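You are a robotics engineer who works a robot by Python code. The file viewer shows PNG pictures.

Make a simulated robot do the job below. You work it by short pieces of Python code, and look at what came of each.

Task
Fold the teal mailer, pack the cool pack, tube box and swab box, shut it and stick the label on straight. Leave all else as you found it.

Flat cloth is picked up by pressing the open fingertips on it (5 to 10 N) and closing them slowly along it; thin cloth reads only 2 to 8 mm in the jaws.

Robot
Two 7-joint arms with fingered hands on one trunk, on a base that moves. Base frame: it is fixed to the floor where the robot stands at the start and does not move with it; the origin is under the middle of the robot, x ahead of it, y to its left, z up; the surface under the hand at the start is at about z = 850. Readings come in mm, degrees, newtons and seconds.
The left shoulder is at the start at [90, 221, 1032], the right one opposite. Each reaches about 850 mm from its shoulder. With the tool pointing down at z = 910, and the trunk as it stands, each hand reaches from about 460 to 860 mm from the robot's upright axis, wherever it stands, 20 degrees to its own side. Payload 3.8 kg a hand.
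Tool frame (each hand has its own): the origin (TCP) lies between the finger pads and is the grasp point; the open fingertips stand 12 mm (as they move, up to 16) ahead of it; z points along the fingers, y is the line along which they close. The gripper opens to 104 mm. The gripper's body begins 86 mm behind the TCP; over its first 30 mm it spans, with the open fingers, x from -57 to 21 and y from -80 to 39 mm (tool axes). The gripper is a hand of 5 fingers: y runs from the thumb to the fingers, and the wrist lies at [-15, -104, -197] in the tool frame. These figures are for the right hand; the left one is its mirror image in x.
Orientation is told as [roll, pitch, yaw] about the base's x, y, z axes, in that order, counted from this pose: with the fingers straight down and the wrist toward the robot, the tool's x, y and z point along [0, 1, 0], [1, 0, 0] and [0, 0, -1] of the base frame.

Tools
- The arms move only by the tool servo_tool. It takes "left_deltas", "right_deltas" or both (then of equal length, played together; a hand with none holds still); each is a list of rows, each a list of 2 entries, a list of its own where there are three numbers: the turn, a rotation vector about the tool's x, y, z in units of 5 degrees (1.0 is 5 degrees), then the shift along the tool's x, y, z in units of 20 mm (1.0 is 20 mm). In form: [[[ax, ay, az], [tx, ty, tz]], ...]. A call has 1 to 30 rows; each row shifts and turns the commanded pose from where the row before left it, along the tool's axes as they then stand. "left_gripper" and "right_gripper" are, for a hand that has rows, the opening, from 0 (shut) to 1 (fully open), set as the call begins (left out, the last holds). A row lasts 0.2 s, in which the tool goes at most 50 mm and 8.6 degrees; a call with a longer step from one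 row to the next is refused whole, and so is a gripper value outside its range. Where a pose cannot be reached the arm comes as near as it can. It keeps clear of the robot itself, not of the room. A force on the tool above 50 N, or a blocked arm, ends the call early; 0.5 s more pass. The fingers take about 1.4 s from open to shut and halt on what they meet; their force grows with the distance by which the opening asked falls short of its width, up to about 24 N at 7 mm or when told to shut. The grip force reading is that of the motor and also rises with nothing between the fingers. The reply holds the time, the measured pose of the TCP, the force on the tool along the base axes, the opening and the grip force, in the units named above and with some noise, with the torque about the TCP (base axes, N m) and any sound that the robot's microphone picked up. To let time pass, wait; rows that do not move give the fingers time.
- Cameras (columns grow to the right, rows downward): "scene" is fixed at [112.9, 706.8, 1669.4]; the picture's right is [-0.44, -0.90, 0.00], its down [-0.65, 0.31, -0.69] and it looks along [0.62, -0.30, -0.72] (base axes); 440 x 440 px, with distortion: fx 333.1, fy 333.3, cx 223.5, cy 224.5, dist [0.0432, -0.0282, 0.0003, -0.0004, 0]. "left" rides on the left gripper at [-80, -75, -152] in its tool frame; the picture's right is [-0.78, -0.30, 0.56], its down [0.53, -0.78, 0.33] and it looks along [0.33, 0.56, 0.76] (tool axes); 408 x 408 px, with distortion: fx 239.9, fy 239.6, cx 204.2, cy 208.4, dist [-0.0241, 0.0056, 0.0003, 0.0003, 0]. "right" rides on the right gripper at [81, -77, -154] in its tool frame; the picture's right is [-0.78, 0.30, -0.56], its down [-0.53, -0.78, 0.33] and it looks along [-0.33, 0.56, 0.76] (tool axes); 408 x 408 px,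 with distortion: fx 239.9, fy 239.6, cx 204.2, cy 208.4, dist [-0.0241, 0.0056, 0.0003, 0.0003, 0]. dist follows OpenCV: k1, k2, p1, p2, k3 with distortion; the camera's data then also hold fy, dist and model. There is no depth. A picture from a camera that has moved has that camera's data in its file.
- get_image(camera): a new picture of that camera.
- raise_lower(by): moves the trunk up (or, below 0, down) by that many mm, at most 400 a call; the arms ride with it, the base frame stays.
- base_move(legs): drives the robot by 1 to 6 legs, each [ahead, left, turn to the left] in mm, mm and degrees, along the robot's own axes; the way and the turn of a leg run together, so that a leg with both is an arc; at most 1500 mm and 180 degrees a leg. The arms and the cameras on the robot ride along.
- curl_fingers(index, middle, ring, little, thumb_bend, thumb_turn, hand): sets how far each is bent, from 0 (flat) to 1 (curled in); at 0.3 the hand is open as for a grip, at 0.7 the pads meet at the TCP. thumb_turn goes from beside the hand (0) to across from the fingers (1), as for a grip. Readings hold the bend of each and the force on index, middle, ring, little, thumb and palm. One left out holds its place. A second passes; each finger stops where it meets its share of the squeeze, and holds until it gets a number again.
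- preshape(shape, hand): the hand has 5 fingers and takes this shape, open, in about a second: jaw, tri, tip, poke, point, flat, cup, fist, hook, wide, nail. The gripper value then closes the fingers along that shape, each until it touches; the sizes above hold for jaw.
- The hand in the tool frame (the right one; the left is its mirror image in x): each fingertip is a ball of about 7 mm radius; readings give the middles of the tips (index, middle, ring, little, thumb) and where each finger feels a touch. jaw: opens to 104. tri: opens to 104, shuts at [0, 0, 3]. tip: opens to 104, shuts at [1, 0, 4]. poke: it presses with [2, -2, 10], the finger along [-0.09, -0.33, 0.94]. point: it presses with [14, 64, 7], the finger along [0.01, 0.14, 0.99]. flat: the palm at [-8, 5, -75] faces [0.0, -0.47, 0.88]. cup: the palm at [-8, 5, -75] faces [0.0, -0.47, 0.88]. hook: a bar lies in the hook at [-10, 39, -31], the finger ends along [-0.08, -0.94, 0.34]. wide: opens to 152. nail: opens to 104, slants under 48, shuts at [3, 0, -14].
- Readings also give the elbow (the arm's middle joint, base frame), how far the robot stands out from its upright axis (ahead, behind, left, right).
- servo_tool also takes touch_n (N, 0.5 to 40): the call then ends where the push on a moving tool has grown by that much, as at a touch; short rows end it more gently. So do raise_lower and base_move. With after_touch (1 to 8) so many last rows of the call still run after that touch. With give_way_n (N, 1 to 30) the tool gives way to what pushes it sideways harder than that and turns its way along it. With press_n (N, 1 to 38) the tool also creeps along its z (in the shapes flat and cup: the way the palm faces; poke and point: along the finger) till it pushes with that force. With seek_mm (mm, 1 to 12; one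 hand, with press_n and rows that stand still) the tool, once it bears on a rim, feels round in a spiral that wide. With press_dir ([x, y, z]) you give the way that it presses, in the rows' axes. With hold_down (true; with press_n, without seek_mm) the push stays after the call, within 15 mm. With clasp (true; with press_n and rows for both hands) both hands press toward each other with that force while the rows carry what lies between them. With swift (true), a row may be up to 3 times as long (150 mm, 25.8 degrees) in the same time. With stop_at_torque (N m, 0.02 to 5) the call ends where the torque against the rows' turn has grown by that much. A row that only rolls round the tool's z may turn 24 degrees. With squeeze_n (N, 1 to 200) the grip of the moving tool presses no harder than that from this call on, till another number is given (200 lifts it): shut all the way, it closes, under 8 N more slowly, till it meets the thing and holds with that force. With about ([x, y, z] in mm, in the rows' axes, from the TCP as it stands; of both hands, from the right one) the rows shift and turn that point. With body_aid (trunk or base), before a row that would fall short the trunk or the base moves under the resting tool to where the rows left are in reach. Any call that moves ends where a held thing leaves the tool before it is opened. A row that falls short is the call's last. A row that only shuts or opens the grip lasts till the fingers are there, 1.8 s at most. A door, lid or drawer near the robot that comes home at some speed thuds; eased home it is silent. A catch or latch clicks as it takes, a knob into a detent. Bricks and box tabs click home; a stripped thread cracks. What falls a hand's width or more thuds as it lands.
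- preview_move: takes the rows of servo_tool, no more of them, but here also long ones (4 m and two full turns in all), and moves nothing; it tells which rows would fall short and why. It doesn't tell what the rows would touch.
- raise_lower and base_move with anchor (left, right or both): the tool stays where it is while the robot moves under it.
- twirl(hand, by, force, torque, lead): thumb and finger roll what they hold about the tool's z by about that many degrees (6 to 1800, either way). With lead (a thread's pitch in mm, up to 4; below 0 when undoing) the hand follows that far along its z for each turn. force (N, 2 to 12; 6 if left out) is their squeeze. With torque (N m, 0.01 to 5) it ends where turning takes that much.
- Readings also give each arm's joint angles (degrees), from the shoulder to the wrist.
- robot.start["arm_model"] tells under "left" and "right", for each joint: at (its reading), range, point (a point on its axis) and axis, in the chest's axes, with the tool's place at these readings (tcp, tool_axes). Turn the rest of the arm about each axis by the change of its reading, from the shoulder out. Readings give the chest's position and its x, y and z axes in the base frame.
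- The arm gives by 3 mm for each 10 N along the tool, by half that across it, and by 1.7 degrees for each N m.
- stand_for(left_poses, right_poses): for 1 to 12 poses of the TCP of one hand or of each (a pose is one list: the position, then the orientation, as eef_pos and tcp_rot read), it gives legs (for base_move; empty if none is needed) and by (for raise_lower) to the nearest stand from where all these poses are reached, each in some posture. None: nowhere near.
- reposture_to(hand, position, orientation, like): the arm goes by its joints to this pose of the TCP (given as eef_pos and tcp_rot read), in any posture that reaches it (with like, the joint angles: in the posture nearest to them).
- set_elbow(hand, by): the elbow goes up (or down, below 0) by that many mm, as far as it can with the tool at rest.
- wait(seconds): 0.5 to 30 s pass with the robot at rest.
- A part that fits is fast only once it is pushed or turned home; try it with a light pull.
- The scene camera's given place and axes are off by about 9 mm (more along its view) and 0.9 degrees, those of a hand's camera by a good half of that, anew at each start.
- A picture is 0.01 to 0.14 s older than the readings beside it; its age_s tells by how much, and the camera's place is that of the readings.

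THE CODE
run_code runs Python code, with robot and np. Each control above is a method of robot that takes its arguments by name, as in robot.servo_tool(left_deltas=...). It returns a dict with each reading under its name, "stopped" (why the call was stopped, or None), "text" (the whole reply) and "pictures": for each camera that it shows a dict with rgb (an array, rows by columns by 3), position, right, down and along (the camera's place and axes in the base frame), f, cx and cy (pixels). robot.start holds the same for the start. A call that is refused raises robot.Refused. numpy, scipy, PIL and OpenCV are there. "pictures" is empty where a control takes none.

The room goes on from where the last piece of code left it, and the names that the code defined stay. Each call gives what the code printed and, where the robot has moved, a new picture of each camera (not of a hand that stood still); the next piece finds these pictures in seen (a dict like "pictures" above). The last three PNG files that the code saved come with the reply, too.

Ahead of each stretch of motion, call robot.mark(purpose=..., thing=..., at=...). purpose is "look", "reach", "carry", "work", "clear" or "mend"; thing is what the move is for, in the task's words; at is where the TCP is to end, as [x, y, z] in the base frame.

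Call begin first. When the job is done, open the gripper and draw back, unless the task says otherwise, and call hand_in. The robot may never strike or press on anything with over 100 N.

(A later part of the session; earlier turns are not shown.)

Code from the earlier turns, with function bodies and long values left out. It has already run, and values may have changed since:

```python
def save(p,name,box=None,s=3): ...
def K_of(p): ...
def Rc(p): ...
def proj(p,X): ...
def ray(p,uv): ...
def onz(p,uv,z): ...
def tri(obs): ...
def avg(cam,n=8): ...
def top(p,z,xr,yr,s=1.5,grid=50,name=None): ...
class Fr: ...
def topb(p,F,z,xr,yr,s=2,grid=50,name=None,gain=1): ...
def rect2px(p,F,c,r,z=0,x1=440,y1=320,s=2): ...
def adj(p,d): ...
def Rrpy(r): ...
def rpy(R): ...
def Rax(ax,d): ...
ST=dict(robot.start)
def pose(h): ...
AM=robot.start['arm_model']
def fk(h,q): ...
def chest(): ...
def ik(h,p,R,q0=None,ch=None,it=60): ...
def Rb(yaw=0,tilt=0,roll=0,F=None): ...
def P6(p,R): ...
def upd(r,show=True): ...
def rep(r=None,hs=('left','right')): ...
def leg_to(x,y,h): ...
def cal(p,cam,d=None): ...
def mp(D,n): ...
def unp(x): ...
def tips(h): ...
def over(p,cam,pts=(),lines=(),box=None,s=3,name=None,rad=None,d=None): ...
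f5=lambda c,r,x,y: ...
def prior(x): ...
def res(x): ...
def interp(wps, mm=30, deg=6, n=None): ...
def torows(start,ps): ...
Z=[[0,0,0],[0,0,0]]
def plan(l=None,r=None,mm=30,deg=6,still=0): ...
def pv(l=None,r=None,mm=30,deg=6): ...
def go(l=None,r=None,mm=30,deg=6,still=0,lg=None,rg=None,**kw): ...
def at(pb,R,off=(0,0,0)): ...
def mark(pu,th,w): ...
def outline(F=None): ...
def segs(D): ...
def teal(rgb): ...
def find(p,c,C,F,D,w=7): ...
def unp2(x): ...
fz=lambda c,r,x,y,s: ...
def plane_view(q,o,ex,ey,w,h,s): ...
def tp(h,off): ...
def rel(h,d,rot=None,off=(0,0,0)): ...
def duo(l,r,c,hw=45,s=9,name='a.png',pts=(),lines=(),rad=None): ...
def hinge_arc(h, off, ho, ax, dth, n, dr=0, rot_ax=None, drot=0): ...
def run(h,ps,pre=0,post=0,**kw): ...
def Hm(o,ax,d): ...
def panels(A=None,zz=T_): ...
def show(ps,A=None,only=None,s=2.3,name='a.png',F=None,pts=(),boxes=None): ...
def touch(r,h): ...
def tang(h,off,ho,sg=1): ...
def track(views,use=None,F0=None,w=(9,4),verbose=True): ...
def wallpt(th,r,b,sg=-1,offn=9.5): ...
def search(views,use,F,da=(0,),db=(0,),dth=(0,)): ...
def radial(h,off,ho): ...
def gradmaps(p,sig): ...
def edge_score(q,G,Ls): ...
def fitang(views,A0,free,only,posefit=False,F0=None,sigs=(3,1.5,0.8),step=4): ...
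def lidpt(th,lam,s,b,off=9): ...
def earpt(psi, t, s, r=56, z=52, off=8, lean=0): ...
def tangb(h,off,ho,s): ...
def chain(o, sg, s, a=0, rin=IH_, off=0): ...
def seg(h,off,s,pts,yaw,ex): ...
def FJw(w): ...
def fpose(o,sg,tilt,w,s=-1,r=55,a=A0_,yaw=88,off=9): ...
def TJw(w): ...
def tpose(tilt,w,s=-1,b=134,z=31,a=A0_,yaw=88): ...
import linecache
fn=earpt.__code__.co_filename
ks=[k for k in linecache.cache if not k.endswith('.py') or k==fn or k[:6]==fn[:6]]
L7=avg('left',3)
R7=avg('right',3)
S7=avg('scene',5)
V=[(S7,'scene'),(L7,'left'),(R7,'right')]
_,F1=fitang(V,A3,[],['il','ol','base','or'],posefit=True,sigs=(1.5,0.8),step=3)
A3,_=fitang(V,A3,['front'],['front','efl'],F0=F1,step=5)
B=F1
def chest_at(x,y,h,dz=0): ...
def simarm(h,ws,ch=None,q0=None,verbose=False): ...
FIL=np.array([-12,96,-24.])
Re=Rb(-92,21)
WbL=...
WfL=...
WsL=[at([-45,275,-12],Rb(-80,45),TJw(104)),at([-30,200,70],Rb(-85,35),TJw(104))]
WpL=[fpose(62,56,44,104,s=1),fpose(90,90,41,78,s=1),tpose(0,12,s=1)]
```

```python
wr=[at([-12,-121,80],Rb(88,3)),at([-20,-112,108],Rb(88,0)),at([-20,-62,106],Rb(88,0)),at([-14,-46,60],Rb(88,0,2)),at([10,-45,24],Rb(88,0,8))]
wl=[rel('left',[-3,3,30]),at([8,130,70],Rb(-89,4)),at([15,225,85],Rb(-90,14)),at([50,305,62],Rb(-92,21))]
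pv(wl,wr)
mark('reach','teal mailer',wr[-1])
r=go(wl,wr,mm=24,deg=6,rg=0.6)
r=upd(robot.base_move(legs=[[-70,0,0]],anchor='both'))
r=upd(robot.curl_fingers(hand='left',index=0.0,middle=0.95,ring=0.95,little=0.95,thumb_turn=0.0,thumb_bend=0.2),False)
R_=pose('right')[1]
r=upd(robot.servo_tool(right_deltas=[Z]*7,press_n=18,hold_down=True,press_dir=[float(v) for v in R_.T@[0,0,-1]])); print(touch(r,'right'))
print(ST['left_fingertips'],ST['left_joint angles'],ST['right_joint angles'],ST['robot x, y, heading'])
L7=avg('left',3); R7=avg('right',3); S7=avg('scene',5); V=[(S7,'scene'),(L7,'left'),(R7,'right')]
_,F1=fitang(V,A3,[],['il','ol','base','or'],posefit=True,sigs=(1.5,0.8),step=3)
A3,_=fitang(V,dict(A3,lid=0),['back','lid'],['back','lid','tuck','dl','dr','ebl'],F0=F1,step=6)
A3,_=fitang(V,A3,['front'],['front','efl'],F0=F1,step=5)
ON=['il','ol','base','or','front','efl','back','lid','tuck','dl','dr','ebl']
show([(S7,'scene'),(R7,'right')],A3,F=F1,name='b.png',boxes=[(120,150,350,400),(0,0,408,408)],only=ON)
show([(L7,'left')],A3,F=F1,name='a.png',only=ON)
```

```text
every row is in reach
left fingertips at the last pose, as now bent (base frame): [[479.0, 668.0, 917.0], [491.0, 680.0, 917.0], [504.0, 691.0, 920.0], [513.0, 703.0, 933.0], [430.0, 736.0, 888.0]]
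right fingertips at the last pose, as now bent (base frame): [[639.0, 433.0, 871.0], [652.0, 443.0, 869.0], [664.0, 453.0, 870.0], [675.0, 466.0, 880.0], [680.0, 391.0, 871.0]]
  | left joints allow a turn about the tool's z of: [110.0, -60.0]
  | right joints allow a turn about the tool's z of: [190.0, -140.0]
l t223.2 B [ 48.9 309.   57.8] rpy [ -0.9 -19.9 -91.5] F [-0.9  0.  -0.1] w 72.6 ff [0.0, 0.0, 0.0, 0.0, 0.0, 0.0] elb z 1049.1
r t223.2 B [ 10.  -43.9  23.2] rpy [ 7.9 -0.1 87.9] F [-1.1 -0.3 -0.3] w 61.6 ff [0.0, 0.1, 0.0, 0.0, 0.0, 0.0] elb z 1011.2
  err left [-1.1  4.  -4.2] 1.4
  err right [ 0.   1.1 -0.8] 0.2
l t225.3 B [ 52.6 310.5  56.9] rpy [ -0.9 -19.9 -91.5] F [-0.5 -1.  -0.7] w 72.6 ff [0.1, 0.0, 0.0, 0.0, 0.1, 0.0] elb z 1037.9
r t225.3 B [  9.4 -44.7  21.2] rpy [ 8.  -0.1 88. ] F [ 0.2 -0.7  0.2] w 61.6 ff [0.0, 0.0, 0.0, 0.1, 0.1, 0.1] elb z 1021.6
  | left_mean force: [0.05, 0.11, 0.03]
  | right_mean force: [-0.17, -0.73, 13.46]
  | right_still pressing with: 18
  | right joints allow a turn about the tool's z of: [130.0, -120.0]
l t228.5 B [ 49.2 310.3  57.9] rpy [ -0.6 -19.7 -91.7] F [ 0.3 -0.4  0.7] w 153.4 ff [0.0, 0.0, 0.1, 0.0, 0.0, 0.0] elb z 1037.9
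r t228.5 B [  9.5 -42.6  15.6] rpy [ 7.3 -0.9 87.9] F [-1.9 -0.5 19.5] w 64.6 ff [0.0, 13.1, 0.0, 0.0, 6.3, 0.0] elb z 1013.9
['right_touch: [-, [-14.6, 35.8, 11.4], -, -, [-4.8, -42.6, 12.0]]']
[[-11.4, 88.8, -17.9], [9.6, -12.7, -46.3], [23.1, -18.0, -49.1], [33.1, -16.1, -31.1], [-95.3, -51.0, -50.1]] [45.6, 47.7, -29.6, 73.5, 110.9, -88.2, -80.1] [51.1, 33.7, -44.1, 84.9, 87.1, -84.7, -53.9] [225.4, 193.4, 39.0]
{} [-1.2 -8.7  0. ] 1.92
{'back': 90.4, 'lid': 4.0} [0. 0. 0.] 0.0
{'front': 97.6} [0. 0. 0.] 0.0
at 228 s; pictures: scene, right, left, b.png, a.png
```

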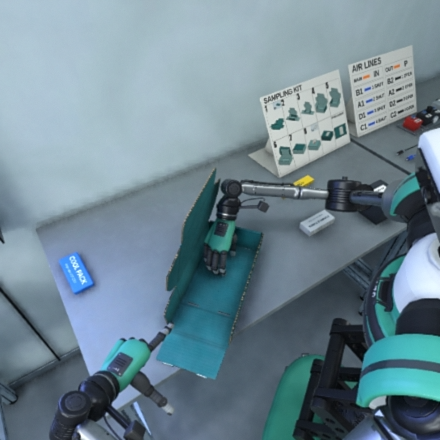

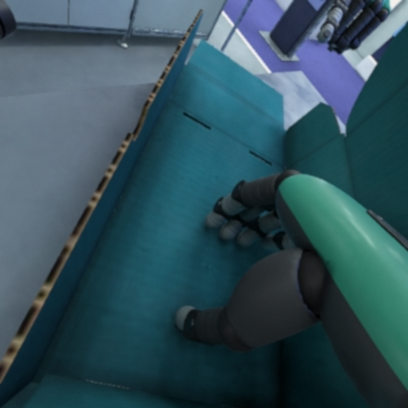

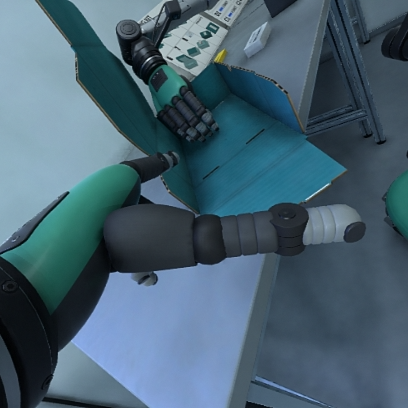

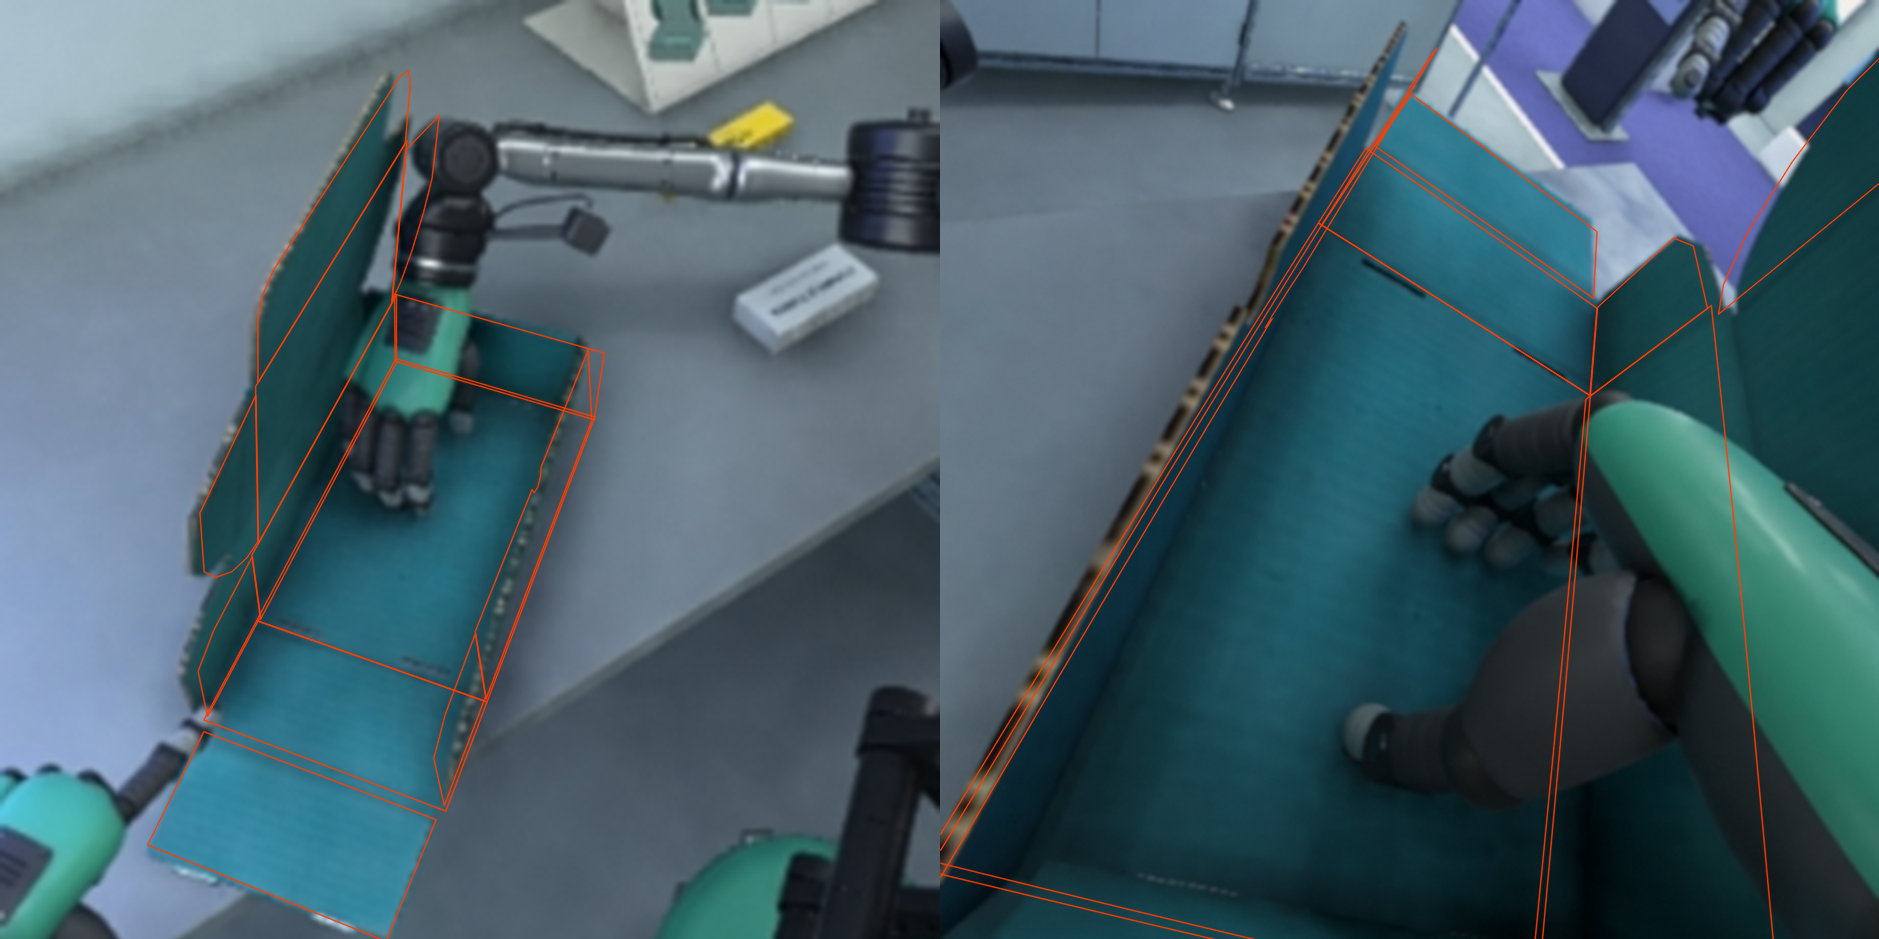

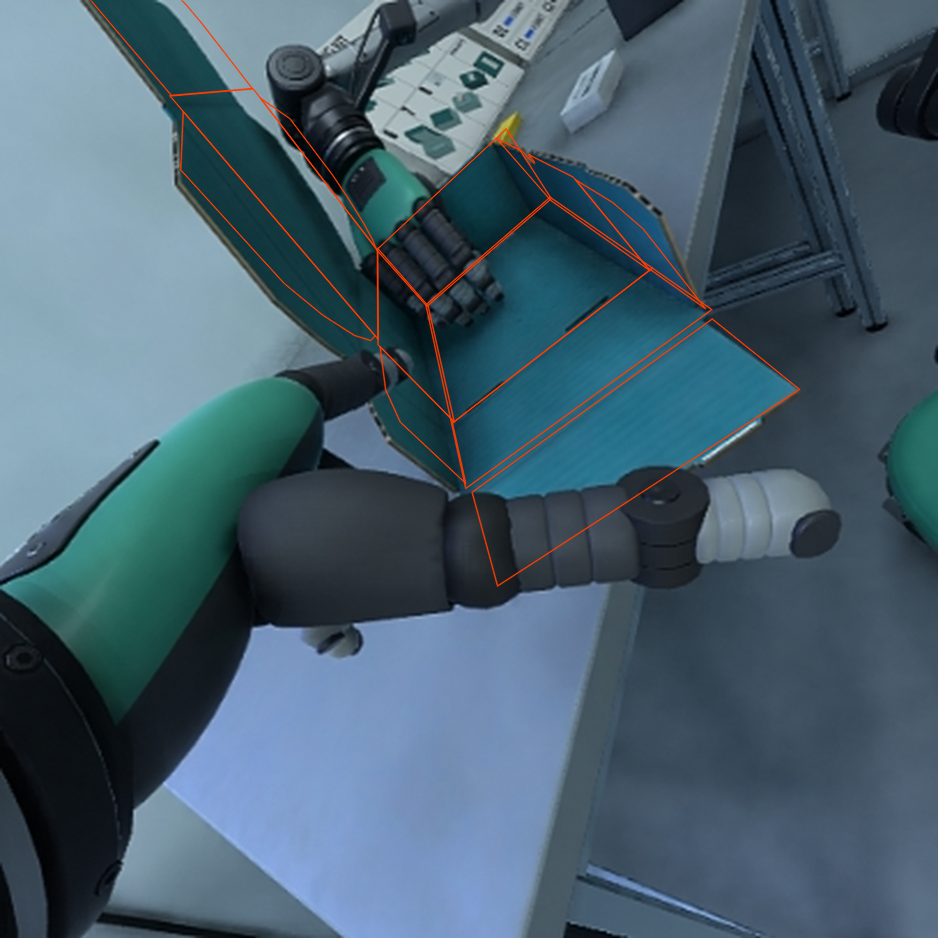

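```python
A3=dict(A3,front=88,back=87,lid=2)
_,F1=fitang(V,A3,[],['il','ol','or','front','efl'],F0=F1,posefit=True,sigs=(1.5,0.8),step=3)
A3,_=fitang(V,A3,['back','lid'],['back','lid','tuck','dl','ebl'],F0=F1,step=3,sigs=(1.5,0.8))
A3,_=fitang(V,A3,['front'],['front','efl'],F0=F1,step=2,sigs=(1.5,0.8))
show([(S7,'scene'),(L7,'left')],A3,F=F1,name='b.png',boxes=[(120,150,350,400),(60,0,360,300)],only=ON)
B=F1
upd(robot.get_image(camera='left'),False); print(ST['left_fingertips'],tp('left',ST['left_fingertips'][0]))
Re=Rb(-92,21)
Wp=[at([95,222,80],Re,FIL),at([106,208,58],Re,FIL),at([104,181,54],Re,FIL)]
We=[at(earpt(ps,1,1),Re,FIL) for ps in np.linspace(0,125,10)]
pv(Wp+We)
```

```text
{} [15.6  4.   0. ] 3.34
{'back': 88.9, 'lid': 9.5} [0. 0. 0.] 0.0
{'front': 87.1} [0. 0. 0.] 0.0
[[-11.4, 88.8, -17.9], [9.6, -12.7, -46.3], [23.1, -18.0, -49.1], [33.1, -16.1, -31.1], [-95.3, -51.0, -50.1]] [ 43.05308476 234.3854201  104.79784887]
every row is in reach
left fingertips at the last pose, as now bent (base frame): [[587.0, 542.0, 893.0], [527.0, 631.0, 883.0], [533.0, 645.0, 884.0], [546.0, 646.0, 868.0], [426.0, 583.0, 873.0]]
at 228 s; pictures: scene, b.png
```

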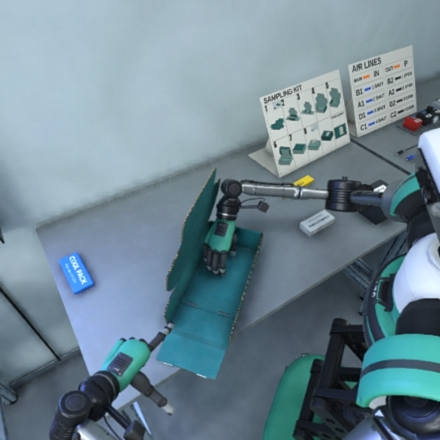

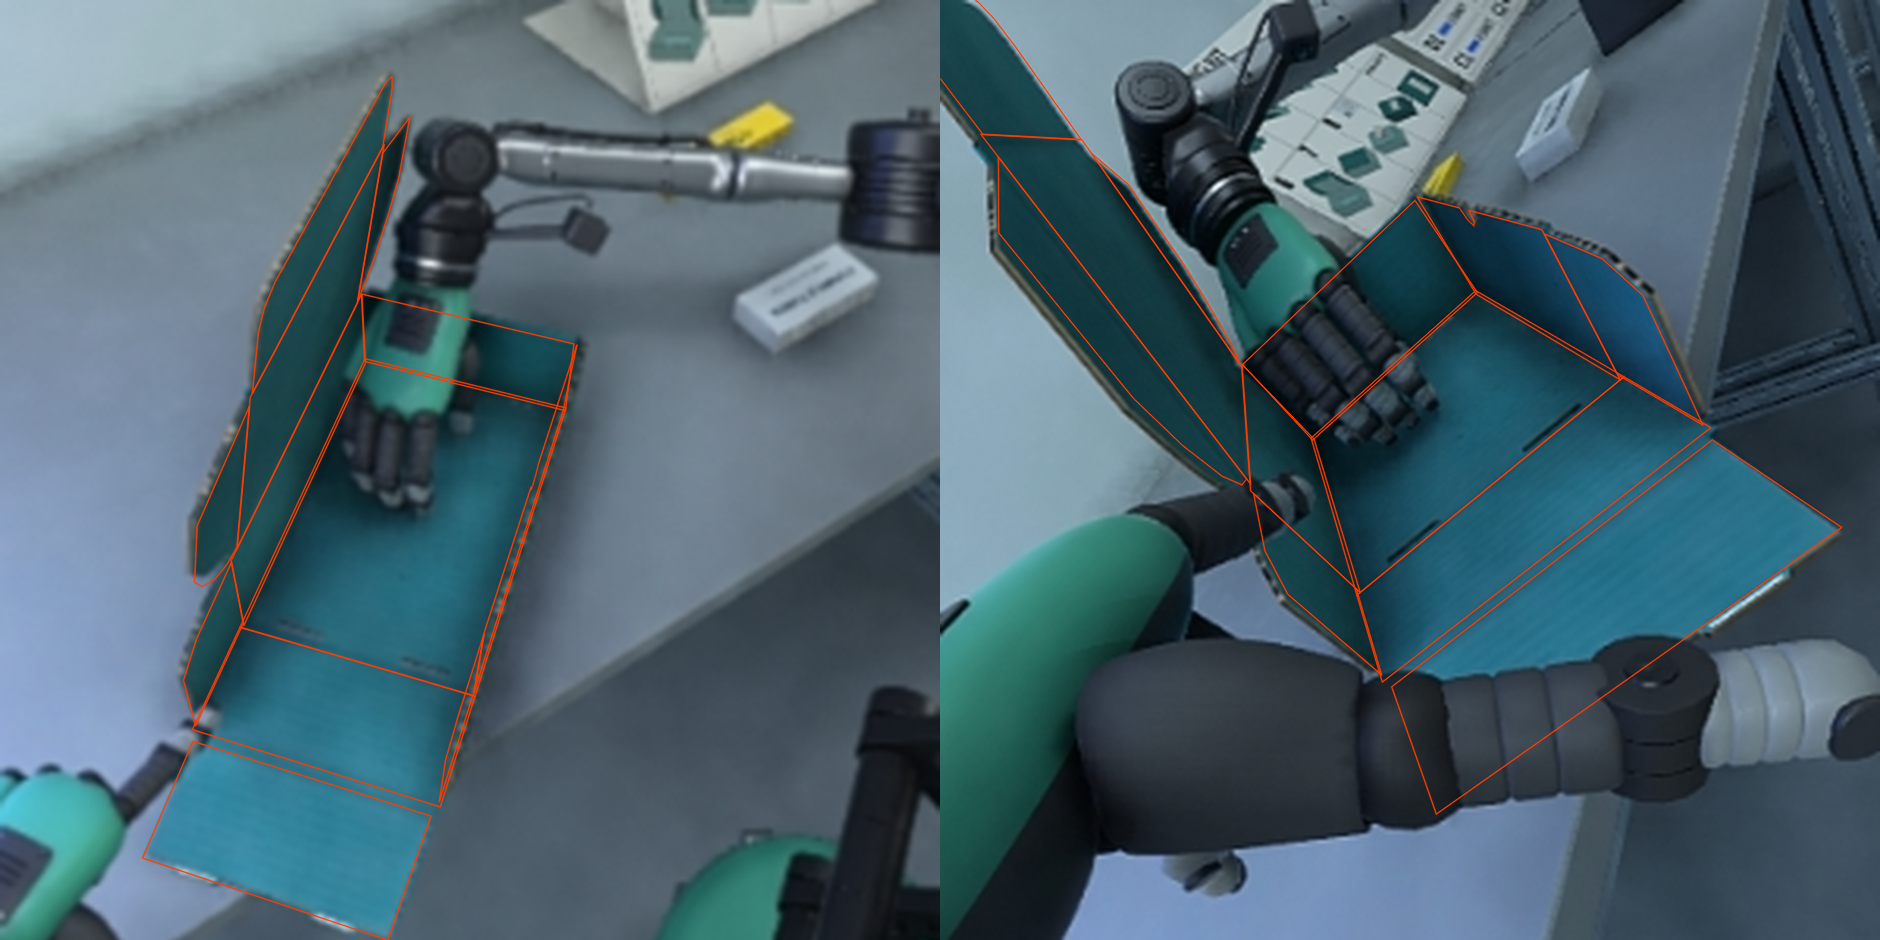

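```python
rep()
mark('reach','teal mailer',Wp[-1])
r=go(Wp[:2],None,mm=25); print(ST['left_fingertips'])
FIL=np.array(ST['left_fingertips'][0],float)
Wp=[at([103,183,54],Re,FIL)]
We=[at(earpt(ps,1,1),Re,FIL) for ps in np.linspace(0,125,10)]
mark('work','teal mailer',We[-1])
r=go(Wp+We,None,mm=12,still=3); print(touch(r,'left'))
L6=avg('left',1); R6=avg('right',2); S6=avg('scene',2)
show([(S6,'scene'),(R6,'right')],dict(A3,ebl=125),name='b.png',boxes=[(120,200,300,380),(160,0,400,240)],only=['ebl','back','ol','front','efl'])
```

```text
l t228.5 B [ 63.6 310.   57.9] rpy [ -0.6 -19.7 -97. ] F [ 0.3 -0.4  0.7] w 153.4 ff [0.0, 0.0, 0.1, 0.0, 0.0, 0.0] elb z 1037.9
r t228.5 B [ -8.3 -37.8  15.6] rpy [ 7.3 -0.9 82.6] F [-1.9 -0.3 19.5] w 64.6 ff [0.0, 13.1, 0.0, 0.0, 6.3, 0.0] elb z 1013.9
  | right_still pressing with: 18
  | left joints allow a turn about the tool's z of: [20.0, -240.0]
l t230.5 B [121.7 287.1  -1.1] rpy [  0.  -20.9 -91.9] F [ 0.6  0.2 -0.4] w 159.7 ff [0.1, 0.0, 0.1, 0.0, 0.0, 0.0] elb z 1029.7
r t230.5 B [ -7.8 -37.3  14.1] rpy [ 7.4 -0.5 82.7] F [-0.9 -0.8 18.7] w 59.5 ff [0.0, 8.4, 1.7, 0.0, 8.7, 0.1] elb z 1014.0
  err left [ 0.9 -1.4 -2.3] 0.2
[[-10.8, 98.9, -26.3], [8.7, -11.9, -48.7], [23.7, -13.5, -55.2], [32.4, -17.2, -51.3], [-107.8, -36.0, -83.5]]
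  | left_mean force: [-0.87, 0.4, 0.32]
  | right_mean force: [-0.39, -0.88, 18.48]
  | right_still pressing with: 18
  | left joints allow a turn about the tool's z of: [120.0, -160.0]
l t234.4 B [ 45.7 181.5  -6.1] rpy [ -0.3 -21.3 -92. ] F [-0.3  0.9 -0.1] w 158.5 ff [0.8, 0.0, 0.0, 0.0, 0.0, 0.1] elb z 991.2
r t234.4 B [ -7.7 -37.2  14.1] rpy [ 7.4 -0.5 82.7] F [-0.3  0.2 19.5] w 59.5 ff [0.1, 8.1, 1.7, 0.0, 8.6, 0.0] elb z 1014.0
  err left [0.8 1.6 1.9] 0.4
['left_touch: [[-9.1, 104.8, -25.3], -, -, -, -]']
at 235 s; pictures: scene, right, left, b.png
```

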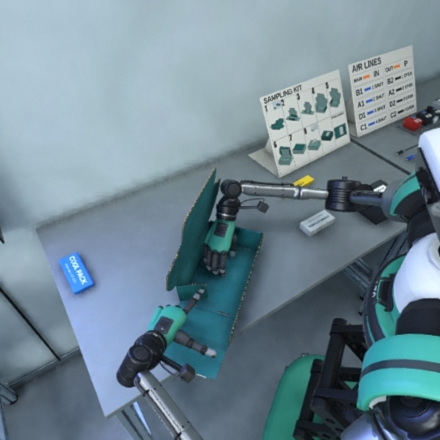

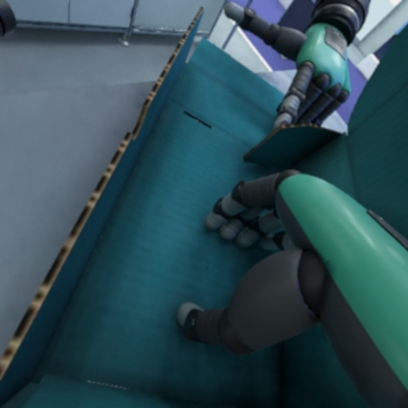

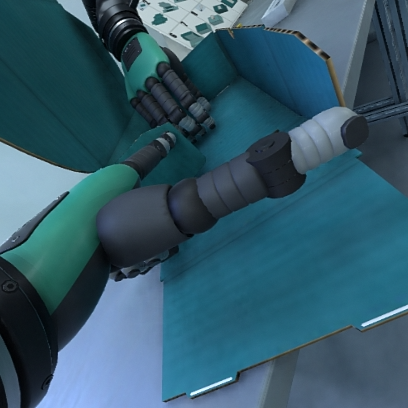

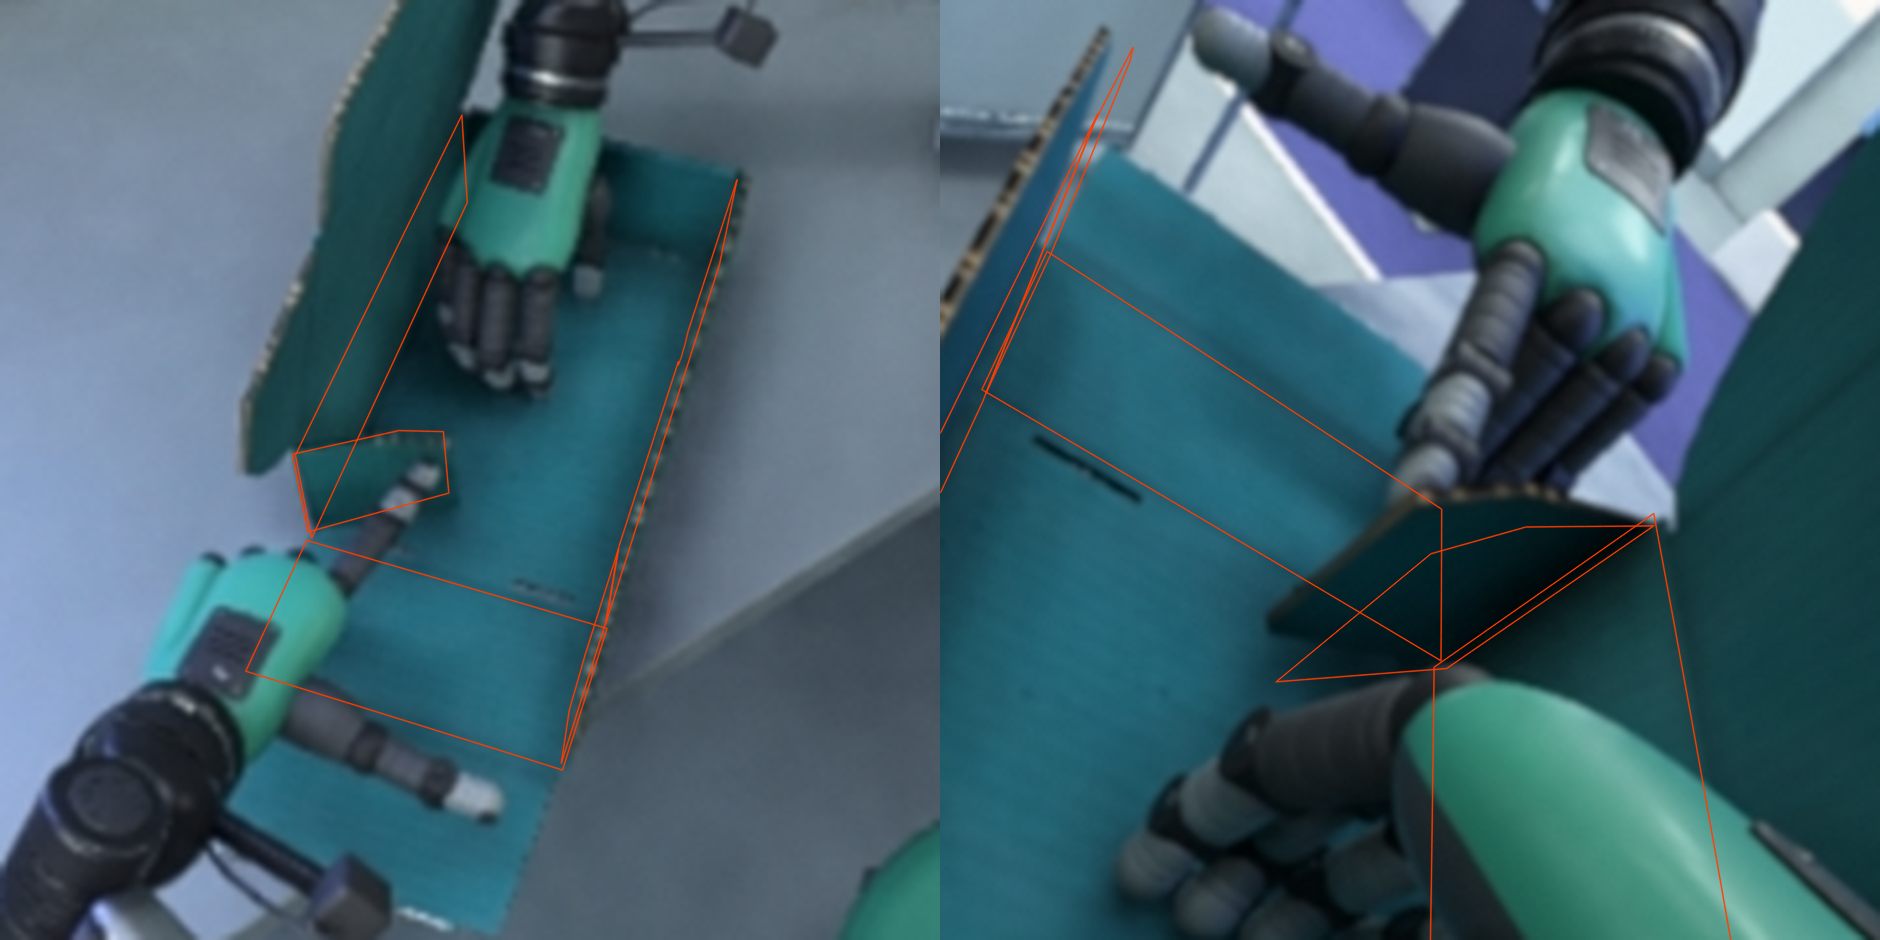

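```python
r=go([at(earpt(131,1,1),Re,FIL)],None,mm=8,still=1)
Wb=[at(earpt(95,1,1),Re,FIL),at([20,175,54],Re,FIL),at([-45,226,56],Rb(-78,8),FIL),at([-100,226,44],Rb(-60,-8),FIL),at([-110,208,32],Rb(-55,-12),FIL),at([-103,188,27],Rb(-55,-12),FIL)]
Wf=[at(earpt(ps,-1,1,r=62,z=26),Rb(-55-35*min(ps,100)/100,-12),FIL) for ps in np.linspace(3,128,11)]
pv(Wb+Wf[:4])
print(simarm('left',Wb+Wf))
```

```text
| right_still pressing with: 18
  | left joints allow a turn about the tool's z of: [120.0, -160.0]
l t235.6 B [ 46.6 174.3  -6.6] rpy [  0.4 -21.2 -92.4] F [-0.5  0.5  0.5] w 160.2 ff [0.7, 0.0, 0.0, 0.1, 0.1, 0.1] elb z 988.9
r t235.6 B [ -7.7 -37.2  14.1] rpy [ 7.4 -0.5 82.7] F [-0.5  0.8 18.6] w 59.5 ff [0.0, 8.2, 1.5, 0.0, 8.7, 0.1] elb z 1014.0
  err left [-1.1 -0.5  1.4] 0.5
left hand would fall short: row 12 (row 12: joint 4 at its end (1 is at the shoulder); short by 13.0 mm and 3.0 degrees; another posture of the arm reaches the last pose; with body_aid the robot looks for a place from which the rows are in reach)
left fingertips at the last pose, as now bent (base frame): [[478.0, 528.0, 879.0], [390.0, 591.0, 921.0], [395.0, 605.0, 928.0], [400.0, 613.0, 931.0], [331.0, 488.0, 961.0]]
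[(0, 44, 6), (0, 41, 6), (0, 27, 4), (0, 1, 4), (12, 1, 4), (7, 1, 4), (0, 2, 4), (0, 7, 4), (0, 12, 4), (0, 17, 4), (0, 18, 2), (0, 17, 1), (0, 13, 1), (0, 9, 1), (0, 6, 1), (0, 6, 1), (0, 6, 1)]
at 236 s; pictures: scene, left
```

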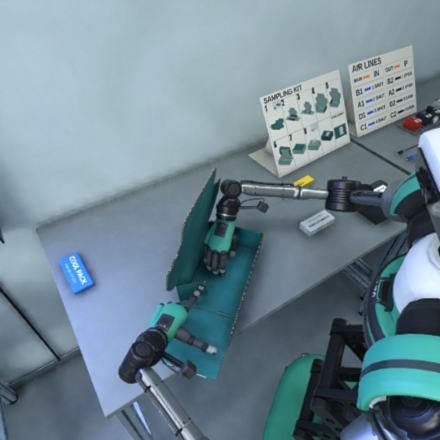

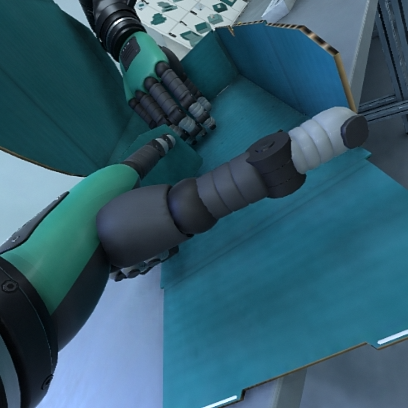

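```python
Wb=[at(earpt(95,1,1),Re,FIL),at([20,175,54],Re,FIL),at([-45,222,52],Rb(-84,10),FIL),at([-92,220,40],Rb(-74,0),FIL),at([-105,206,31],Rb(-70,-5),FIL),at([-100,188,28],Rb(-69,-6),FIL)]
Wf=[at(earpt(ps,-1,1,r=62,z=28),Rb(-69-19*min(ps,100)/100,-6+6*ps/130),FIL) for ps in np.linspace(3,131,11)]
print(simarm('left',Wb+Wf))
t=robot.preview_move(**plan(Wb+Wf[:4],None))['text']; print(t)
if 'every row' in t:
    mark('reach','teal mailer',Wb[-1])
    r=go(Wb,None,mm=25)
    mark('work','teal mailer',Wf[-1])
    r=go(Wf[:4],None,mm=12,touch_n=6); print(touch(r,'left'))
    R6=avg('right',1); L6=avg('left',1)
    show([(L6,'left'),(R6,'right')],dict(A3,ebl=85,efl=41),name='b.png',boxes=[(0,0,408,408),(130,0,370,240)],only=['ebl','back','ol','front','efl'])
```

```text
[(0, 44, 6), (0, 41, 6), (0, 33, 4), (0, 13, 4), (0, 7, 4), (0, 6, 4), (0, 9, 4), (0, 14, 4), (0, 18, 4), (0, 18, 1), (0, 13, 1), (0, 9, 1), (0, 5, 1), (0, 2, 1), (0, 1, 1), (0, 1, 1), (0, 1, 1)]
every row is in reach
left fingertips at the last pose, as now bent (base frame): [[482.0, 539.0, 879.0], [394.0, 605.0, 908.0], [401.0, 619.0, 915.0], [407.0, 627.0, 918.0], [318.0, 514.0, 946.0]]
  | right_still pressing with: 18
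  | left joints allow a turn about the tool's z of: [190.0, -20.0]
l t240.8 B [-126.8  284.8   11.8] rpy [  0.    6.4 -68.8] F [ 0.7  1.  -0.4] w 158.8 ff [0.0, 0.0, 0.0, 0.0, 0.0, 0.0] elb z 1110.4
r t240.8 B [ -7.7 -37.2  14.1] rpy [ 7.3 -0.5 82.6] F [ 0.9  1.  17.3] w 59.5 ff [0.0, 7.6, 1.4, 0.1, 9.3, 0.1] elb z 1014.0
  err left [-0.6 -1.5 -0.4] 0.5
  | right_still pressing with: 18
  | left joints allow a turn about the tool's z of: [170.0, -110.0]
l t244.1 B [-58.9 275.4   7.2] rpy [ -0.1   4.4 -77.1] F [-1.5  0.8  0. ] w 158.9 ff [0.7, 0.1, 0.0, 0.0, 0.0, 0.0] elb z 1041.8
r t244.1 B [ -7.7 -37.2  14.1] rpy [ 7.3 -0.5 82.7] F [-0.4 -0.1 17.5] w 59.5 ff [0.1, 8.1, 1.8, 0.0, 8.2, 0.1] elb z 1014.0
  err left [ 0.   0.2 -1.6] 0.4
['left_touch: [[-9.9, 107.6, -30.2], -, -, -, -]']
at 244 s; pictures: scene, left, b.png
```

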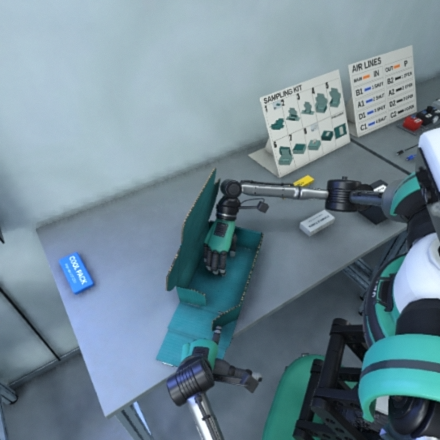

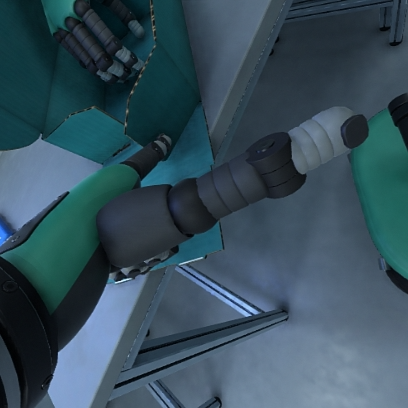

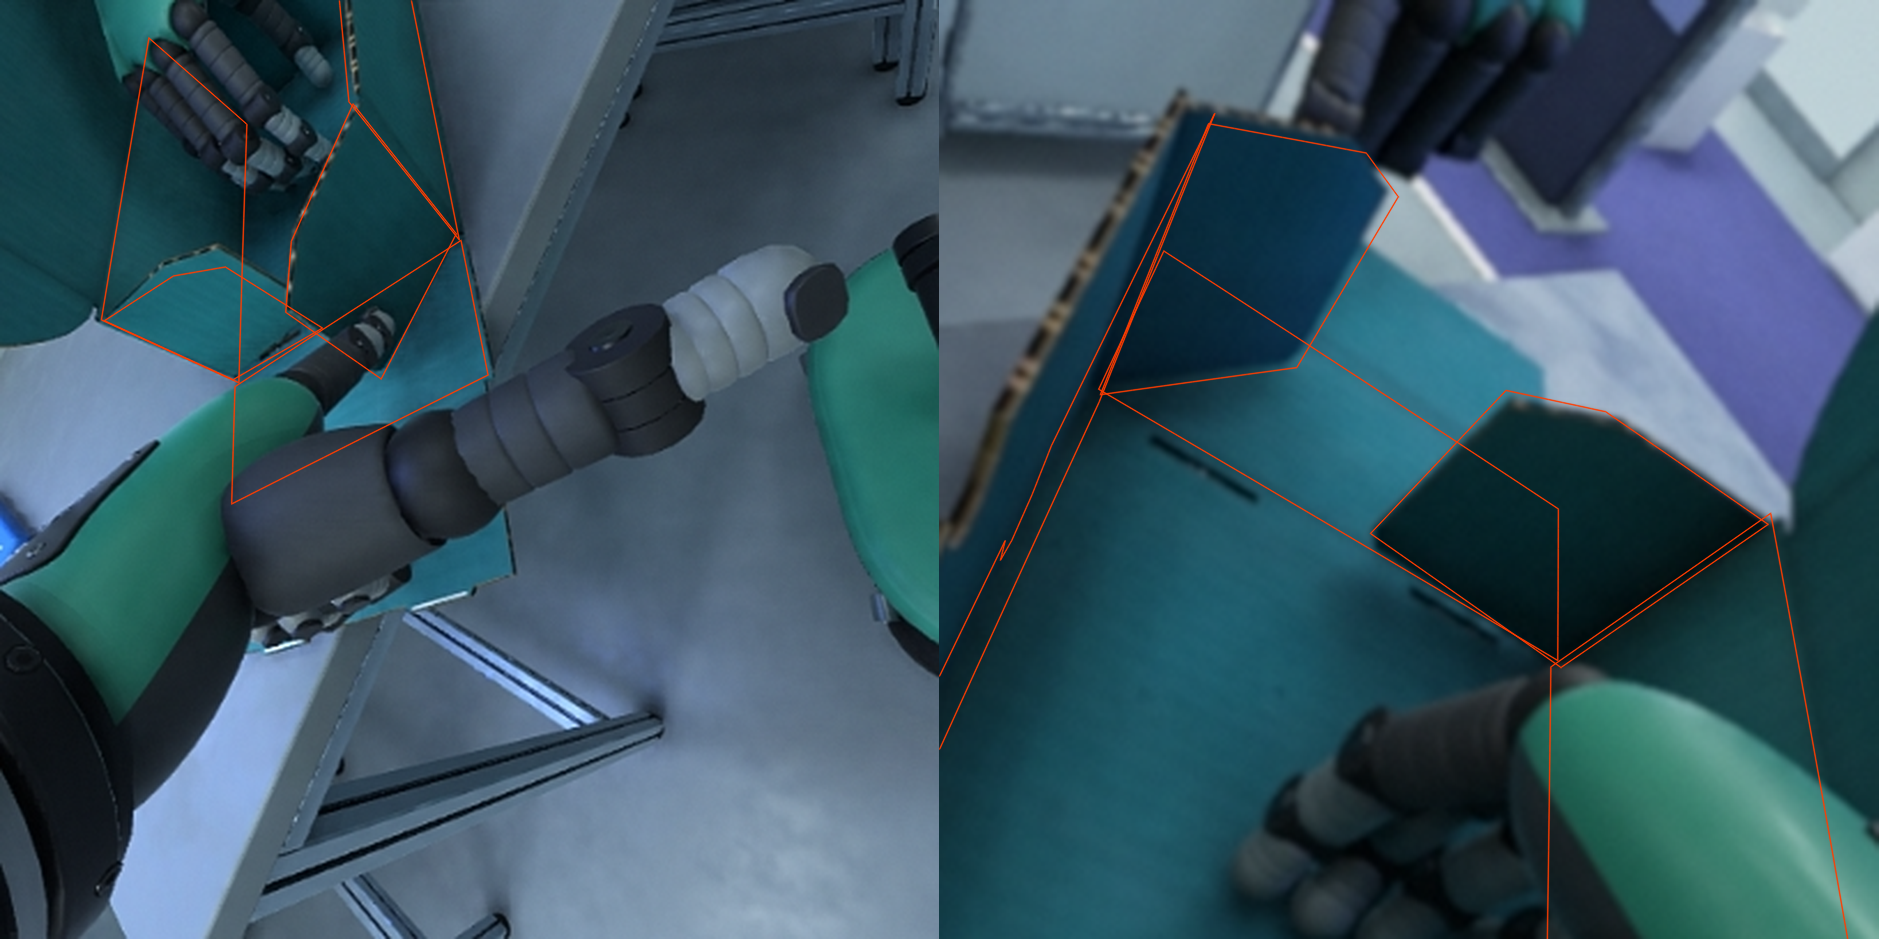

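```python
t=robot.preview_move(**plan(Wf[4:],None,mm=12))['text']; print(t)
if 'every row' in t:
    r=go(Wf[4:],None,mm=12,touch_n=6,still=3); print(touch(r,'left'),ST['left_joint angles'])
    R6=avg('right',2); L6=avg('left',2); S6=avg('scene',2)
    show([(L6,'left'),(R6,'right')],dict(A3,ebl=88,efl=128),name='b.png',boxes=[(0,0,408,408),(130,0,370,240)],only=['ebl','back','ol','front','efl'])
```

```text
every row is in reach
left fingertips at the last pose, as now bent (base frame): [[552.0, 484.0, 884.0], [483.0, 576.0, 903.0], [491.0, 589.0, 909.0], [498.0, 595.0, 913.0], [388.0, 503.0, 938.0]]
  | left_mean force: [0.03, 0.96, 0.38]
  | right_mean force: [-0.22, -0.57, 18.35]
  | right_still pressing with: 18
  | left joints allow a turn about the tool's z of: [150.0, -140.0]
l t249.6 B [-20.7 187.2   3.6] rpy [  0.4  -0.5 -88.1] F [0.5 0.3 0. ] w 162.1 ff [0.3, 0.0, 0.0, 0.1, 0.1, 0.1] elb z 994.7
r t249.6 B [ -7.5 -37.2  14.1] rpy [ 7.4 -0.5 82.7] F [-1.   0.7 18.4] w 59.5 ff [0.1, 8.1, 1.9, 0.0, 8.6, 0.0] elb z 1014.0
  err left [ 1.5 -0.4  2. ] 0.6
['left_touch: [[-8.3, 101.2, -21.4], -, -, -, -]'] [33.8, 42.9, -34.9, 107.6, 76.1, -74.9, -42.2]
at 250 s; pictures: scene, left, b.png
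```

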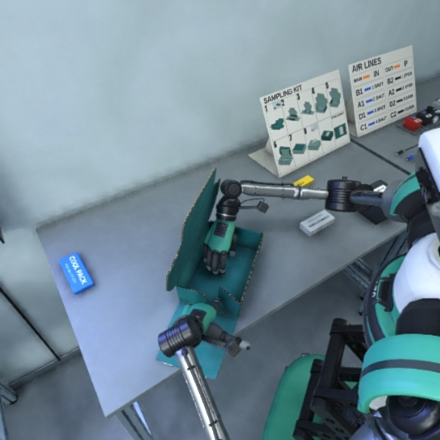

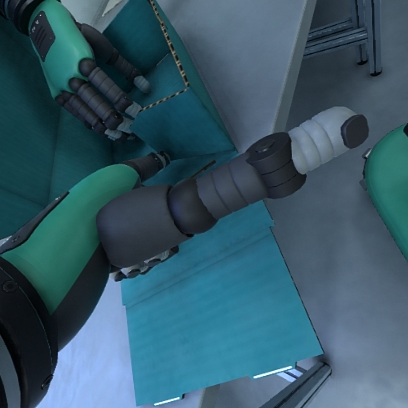

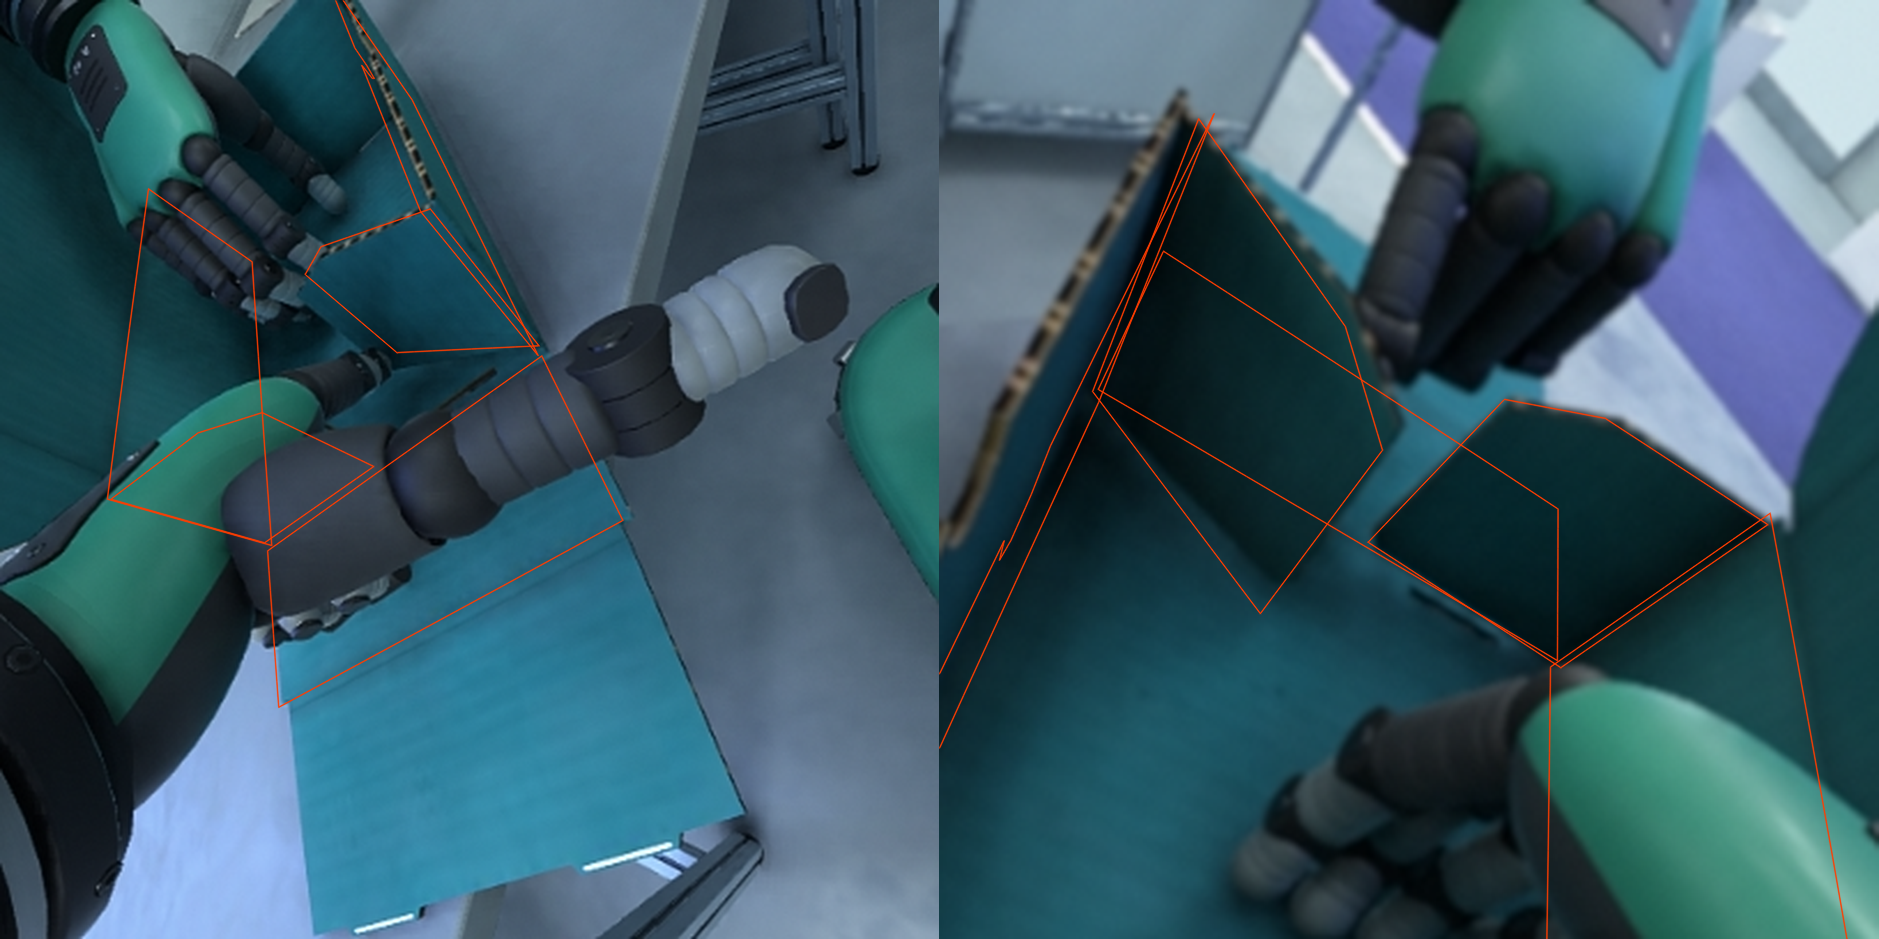

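```python
q=cal(L6,'left')
for uv in ((302,0),(272,130),(203,390)): print(np.round(B.l(onz(q,uv,850))),np.round(onz(q,uv,850)))
for uv in ((324,353),(137,405)): print('flap',np.round(B.l(onz(q,uv,853))))
print(np.round(B.l([521,21,850])),np.round(B.l([415,829,850])))
def lpose(o,sg,tilt,a,r=55,off=9,w=104,yaw=89):
    return fpose(o,sg,tilt,w,s=1,r=r,a=a,yaw=yaw,off=off)
Wapp=[at([-62,312,-2],Rb(-89,52),[0,59,4]),at([-62,292,-13],Rb(-89,54),[0,59,4])]
Wl=[at([-62,268,-12],Rb(-89,54),[0,59,4])]+[lpose(o,sg,t,a) for o,sg,t,a in ((6,8,54,-62),(10,16,54,-62),(17,24,53,-60),(26,30,52,-56),(38,35,50,-46),(52,39,48,-32),(66,43,46,-18),(78,50,45,-10),(85,64,44,-7))]
simarm('left',[at([-30,330,70],Rb(-89,25))]+Wapp+Wl,verbose=True)
for w in Wapp+Wl:
    f=lambda o:np.round(B.l(w[0]+w[1]@np.array(o)))
    print('fing',f([0,59,4]),'little',f([43,57,-19]),'thumb',f([0,-60,2]))
```

```text
[-209.    5.    0.] [491. 299. 850.]
[-118.  125.    0.] [466. 447. 850.]
[  9. 283.   0.] [437. 648. 850.]
flap [-78. 282.   3.]
flap [ 71. 281.   3.]
[-392. -206.    0.] [126. 423.   0.]
[  7.  62.  -3. 102. 121. -74. -76.] 0.0 elb [-336.  594.  193.] wr [-18. 508. 205.]
[   3.   43.   -4.   72.  134.  -91. -108.] 0.0 elb [-355.  537.  115.] wr [-51. 571.  -7.]
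[   5.   40.   -6.   70.  133.  -91. -110.] 0.0 elb [-352.  524.  105.] wr [-51. 551. -27.]
[   4.   39.   -7.   73.  132.  -87. -109.] 0.0 elb [-356.  519.  100.] wr [-51. 527. -26.]
[   2.   40.   -5.   80.  134.  -85. -105.] 0.0 elb [-364.  528.  106.] wr [-51. 523.   1.]
[   0.   42.   -3.   84.  134.  -83. -102.] 0.0 elb [-368.  534.  110.] wr [-51. 520.  19.]
[ -1.  43.  -2.  89. 135. -80. -99.] 0.0 elb [-370.  541.  116.] wr [-49. 511.  47.]
[ -0.  45.  -2.  95. 134. -77. -94.] 0.0 elb [-368.  546.  121.] wr [-45. 497.  75.]
[  3.  46.  -4.  99. 132. -72. -88.] 0.0 elb [-356.  548.  126.] wr [-35. 474. 108.]
[  9.  46.  -8. 102. 129. -68. -82.] 0.0 elb [-334.  544.  128.] wr [-21. 442. 136.]
[ 16.  45. -14. 102. 124. -64. -77.] 0.0 elb [-310.  534.  127.] wr [ -7. 406. 155.]
[ 21.  42. -20. 102. 120. -61. -74.] 0.0 elb [-292.  518.  122.] wr [  1. 371. 158.]
[ 24.  39. -24. 100. 116. -59. -73.] 0.0 elb [-282.  505.  117.] wr [  4. 344. 151.]
fing [-62. 312.  -2.] little [-19. 332.  11.] thumb [-63. 387. -95.]
fing [-62. 292. -13.] little [-19. 313.  -1.] thumb [ -63.  364. -108.]
fing [-62. 268. -12.] little [-19. 289.  -0.] thumb [ -63.  340. -107.]
fing [-62. 264.  15.] little [-19. 284.  27.] thumb [-63. 335. -80.]
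fing [-62. 261.  33.] little [-19. 281.  45.] thumb [-63. 332. -62.]
fing [-60. 252.  56.] little [-17. 272.  69.] thumb [-61. 325. -37.]
fing [-56. 238.  80.] little [-13. 258.  93.] thumb [-57. 312. -13.]
fing [-46. 214. 104.] little [ -3. 234. 117.] thumb [-47. 292.  14.]
fing [-32. 183. 123.] little [ 11. 202. 137.] thumb [-33. 264.  36.]
fing [-18. 148. 133.] little [ 25. 166. 147.] thumb [-19. 232.  49.]
fing [-10. 113. 132.] little [ 33. 132. 146.] thumb [-11. 199.  49.]
fing [ -7.  87. 119.] little [ 36. 105. 135.] thumb [ -9. 174.  38.]
at 250 s; pictures: none, as the robot has not moved
```

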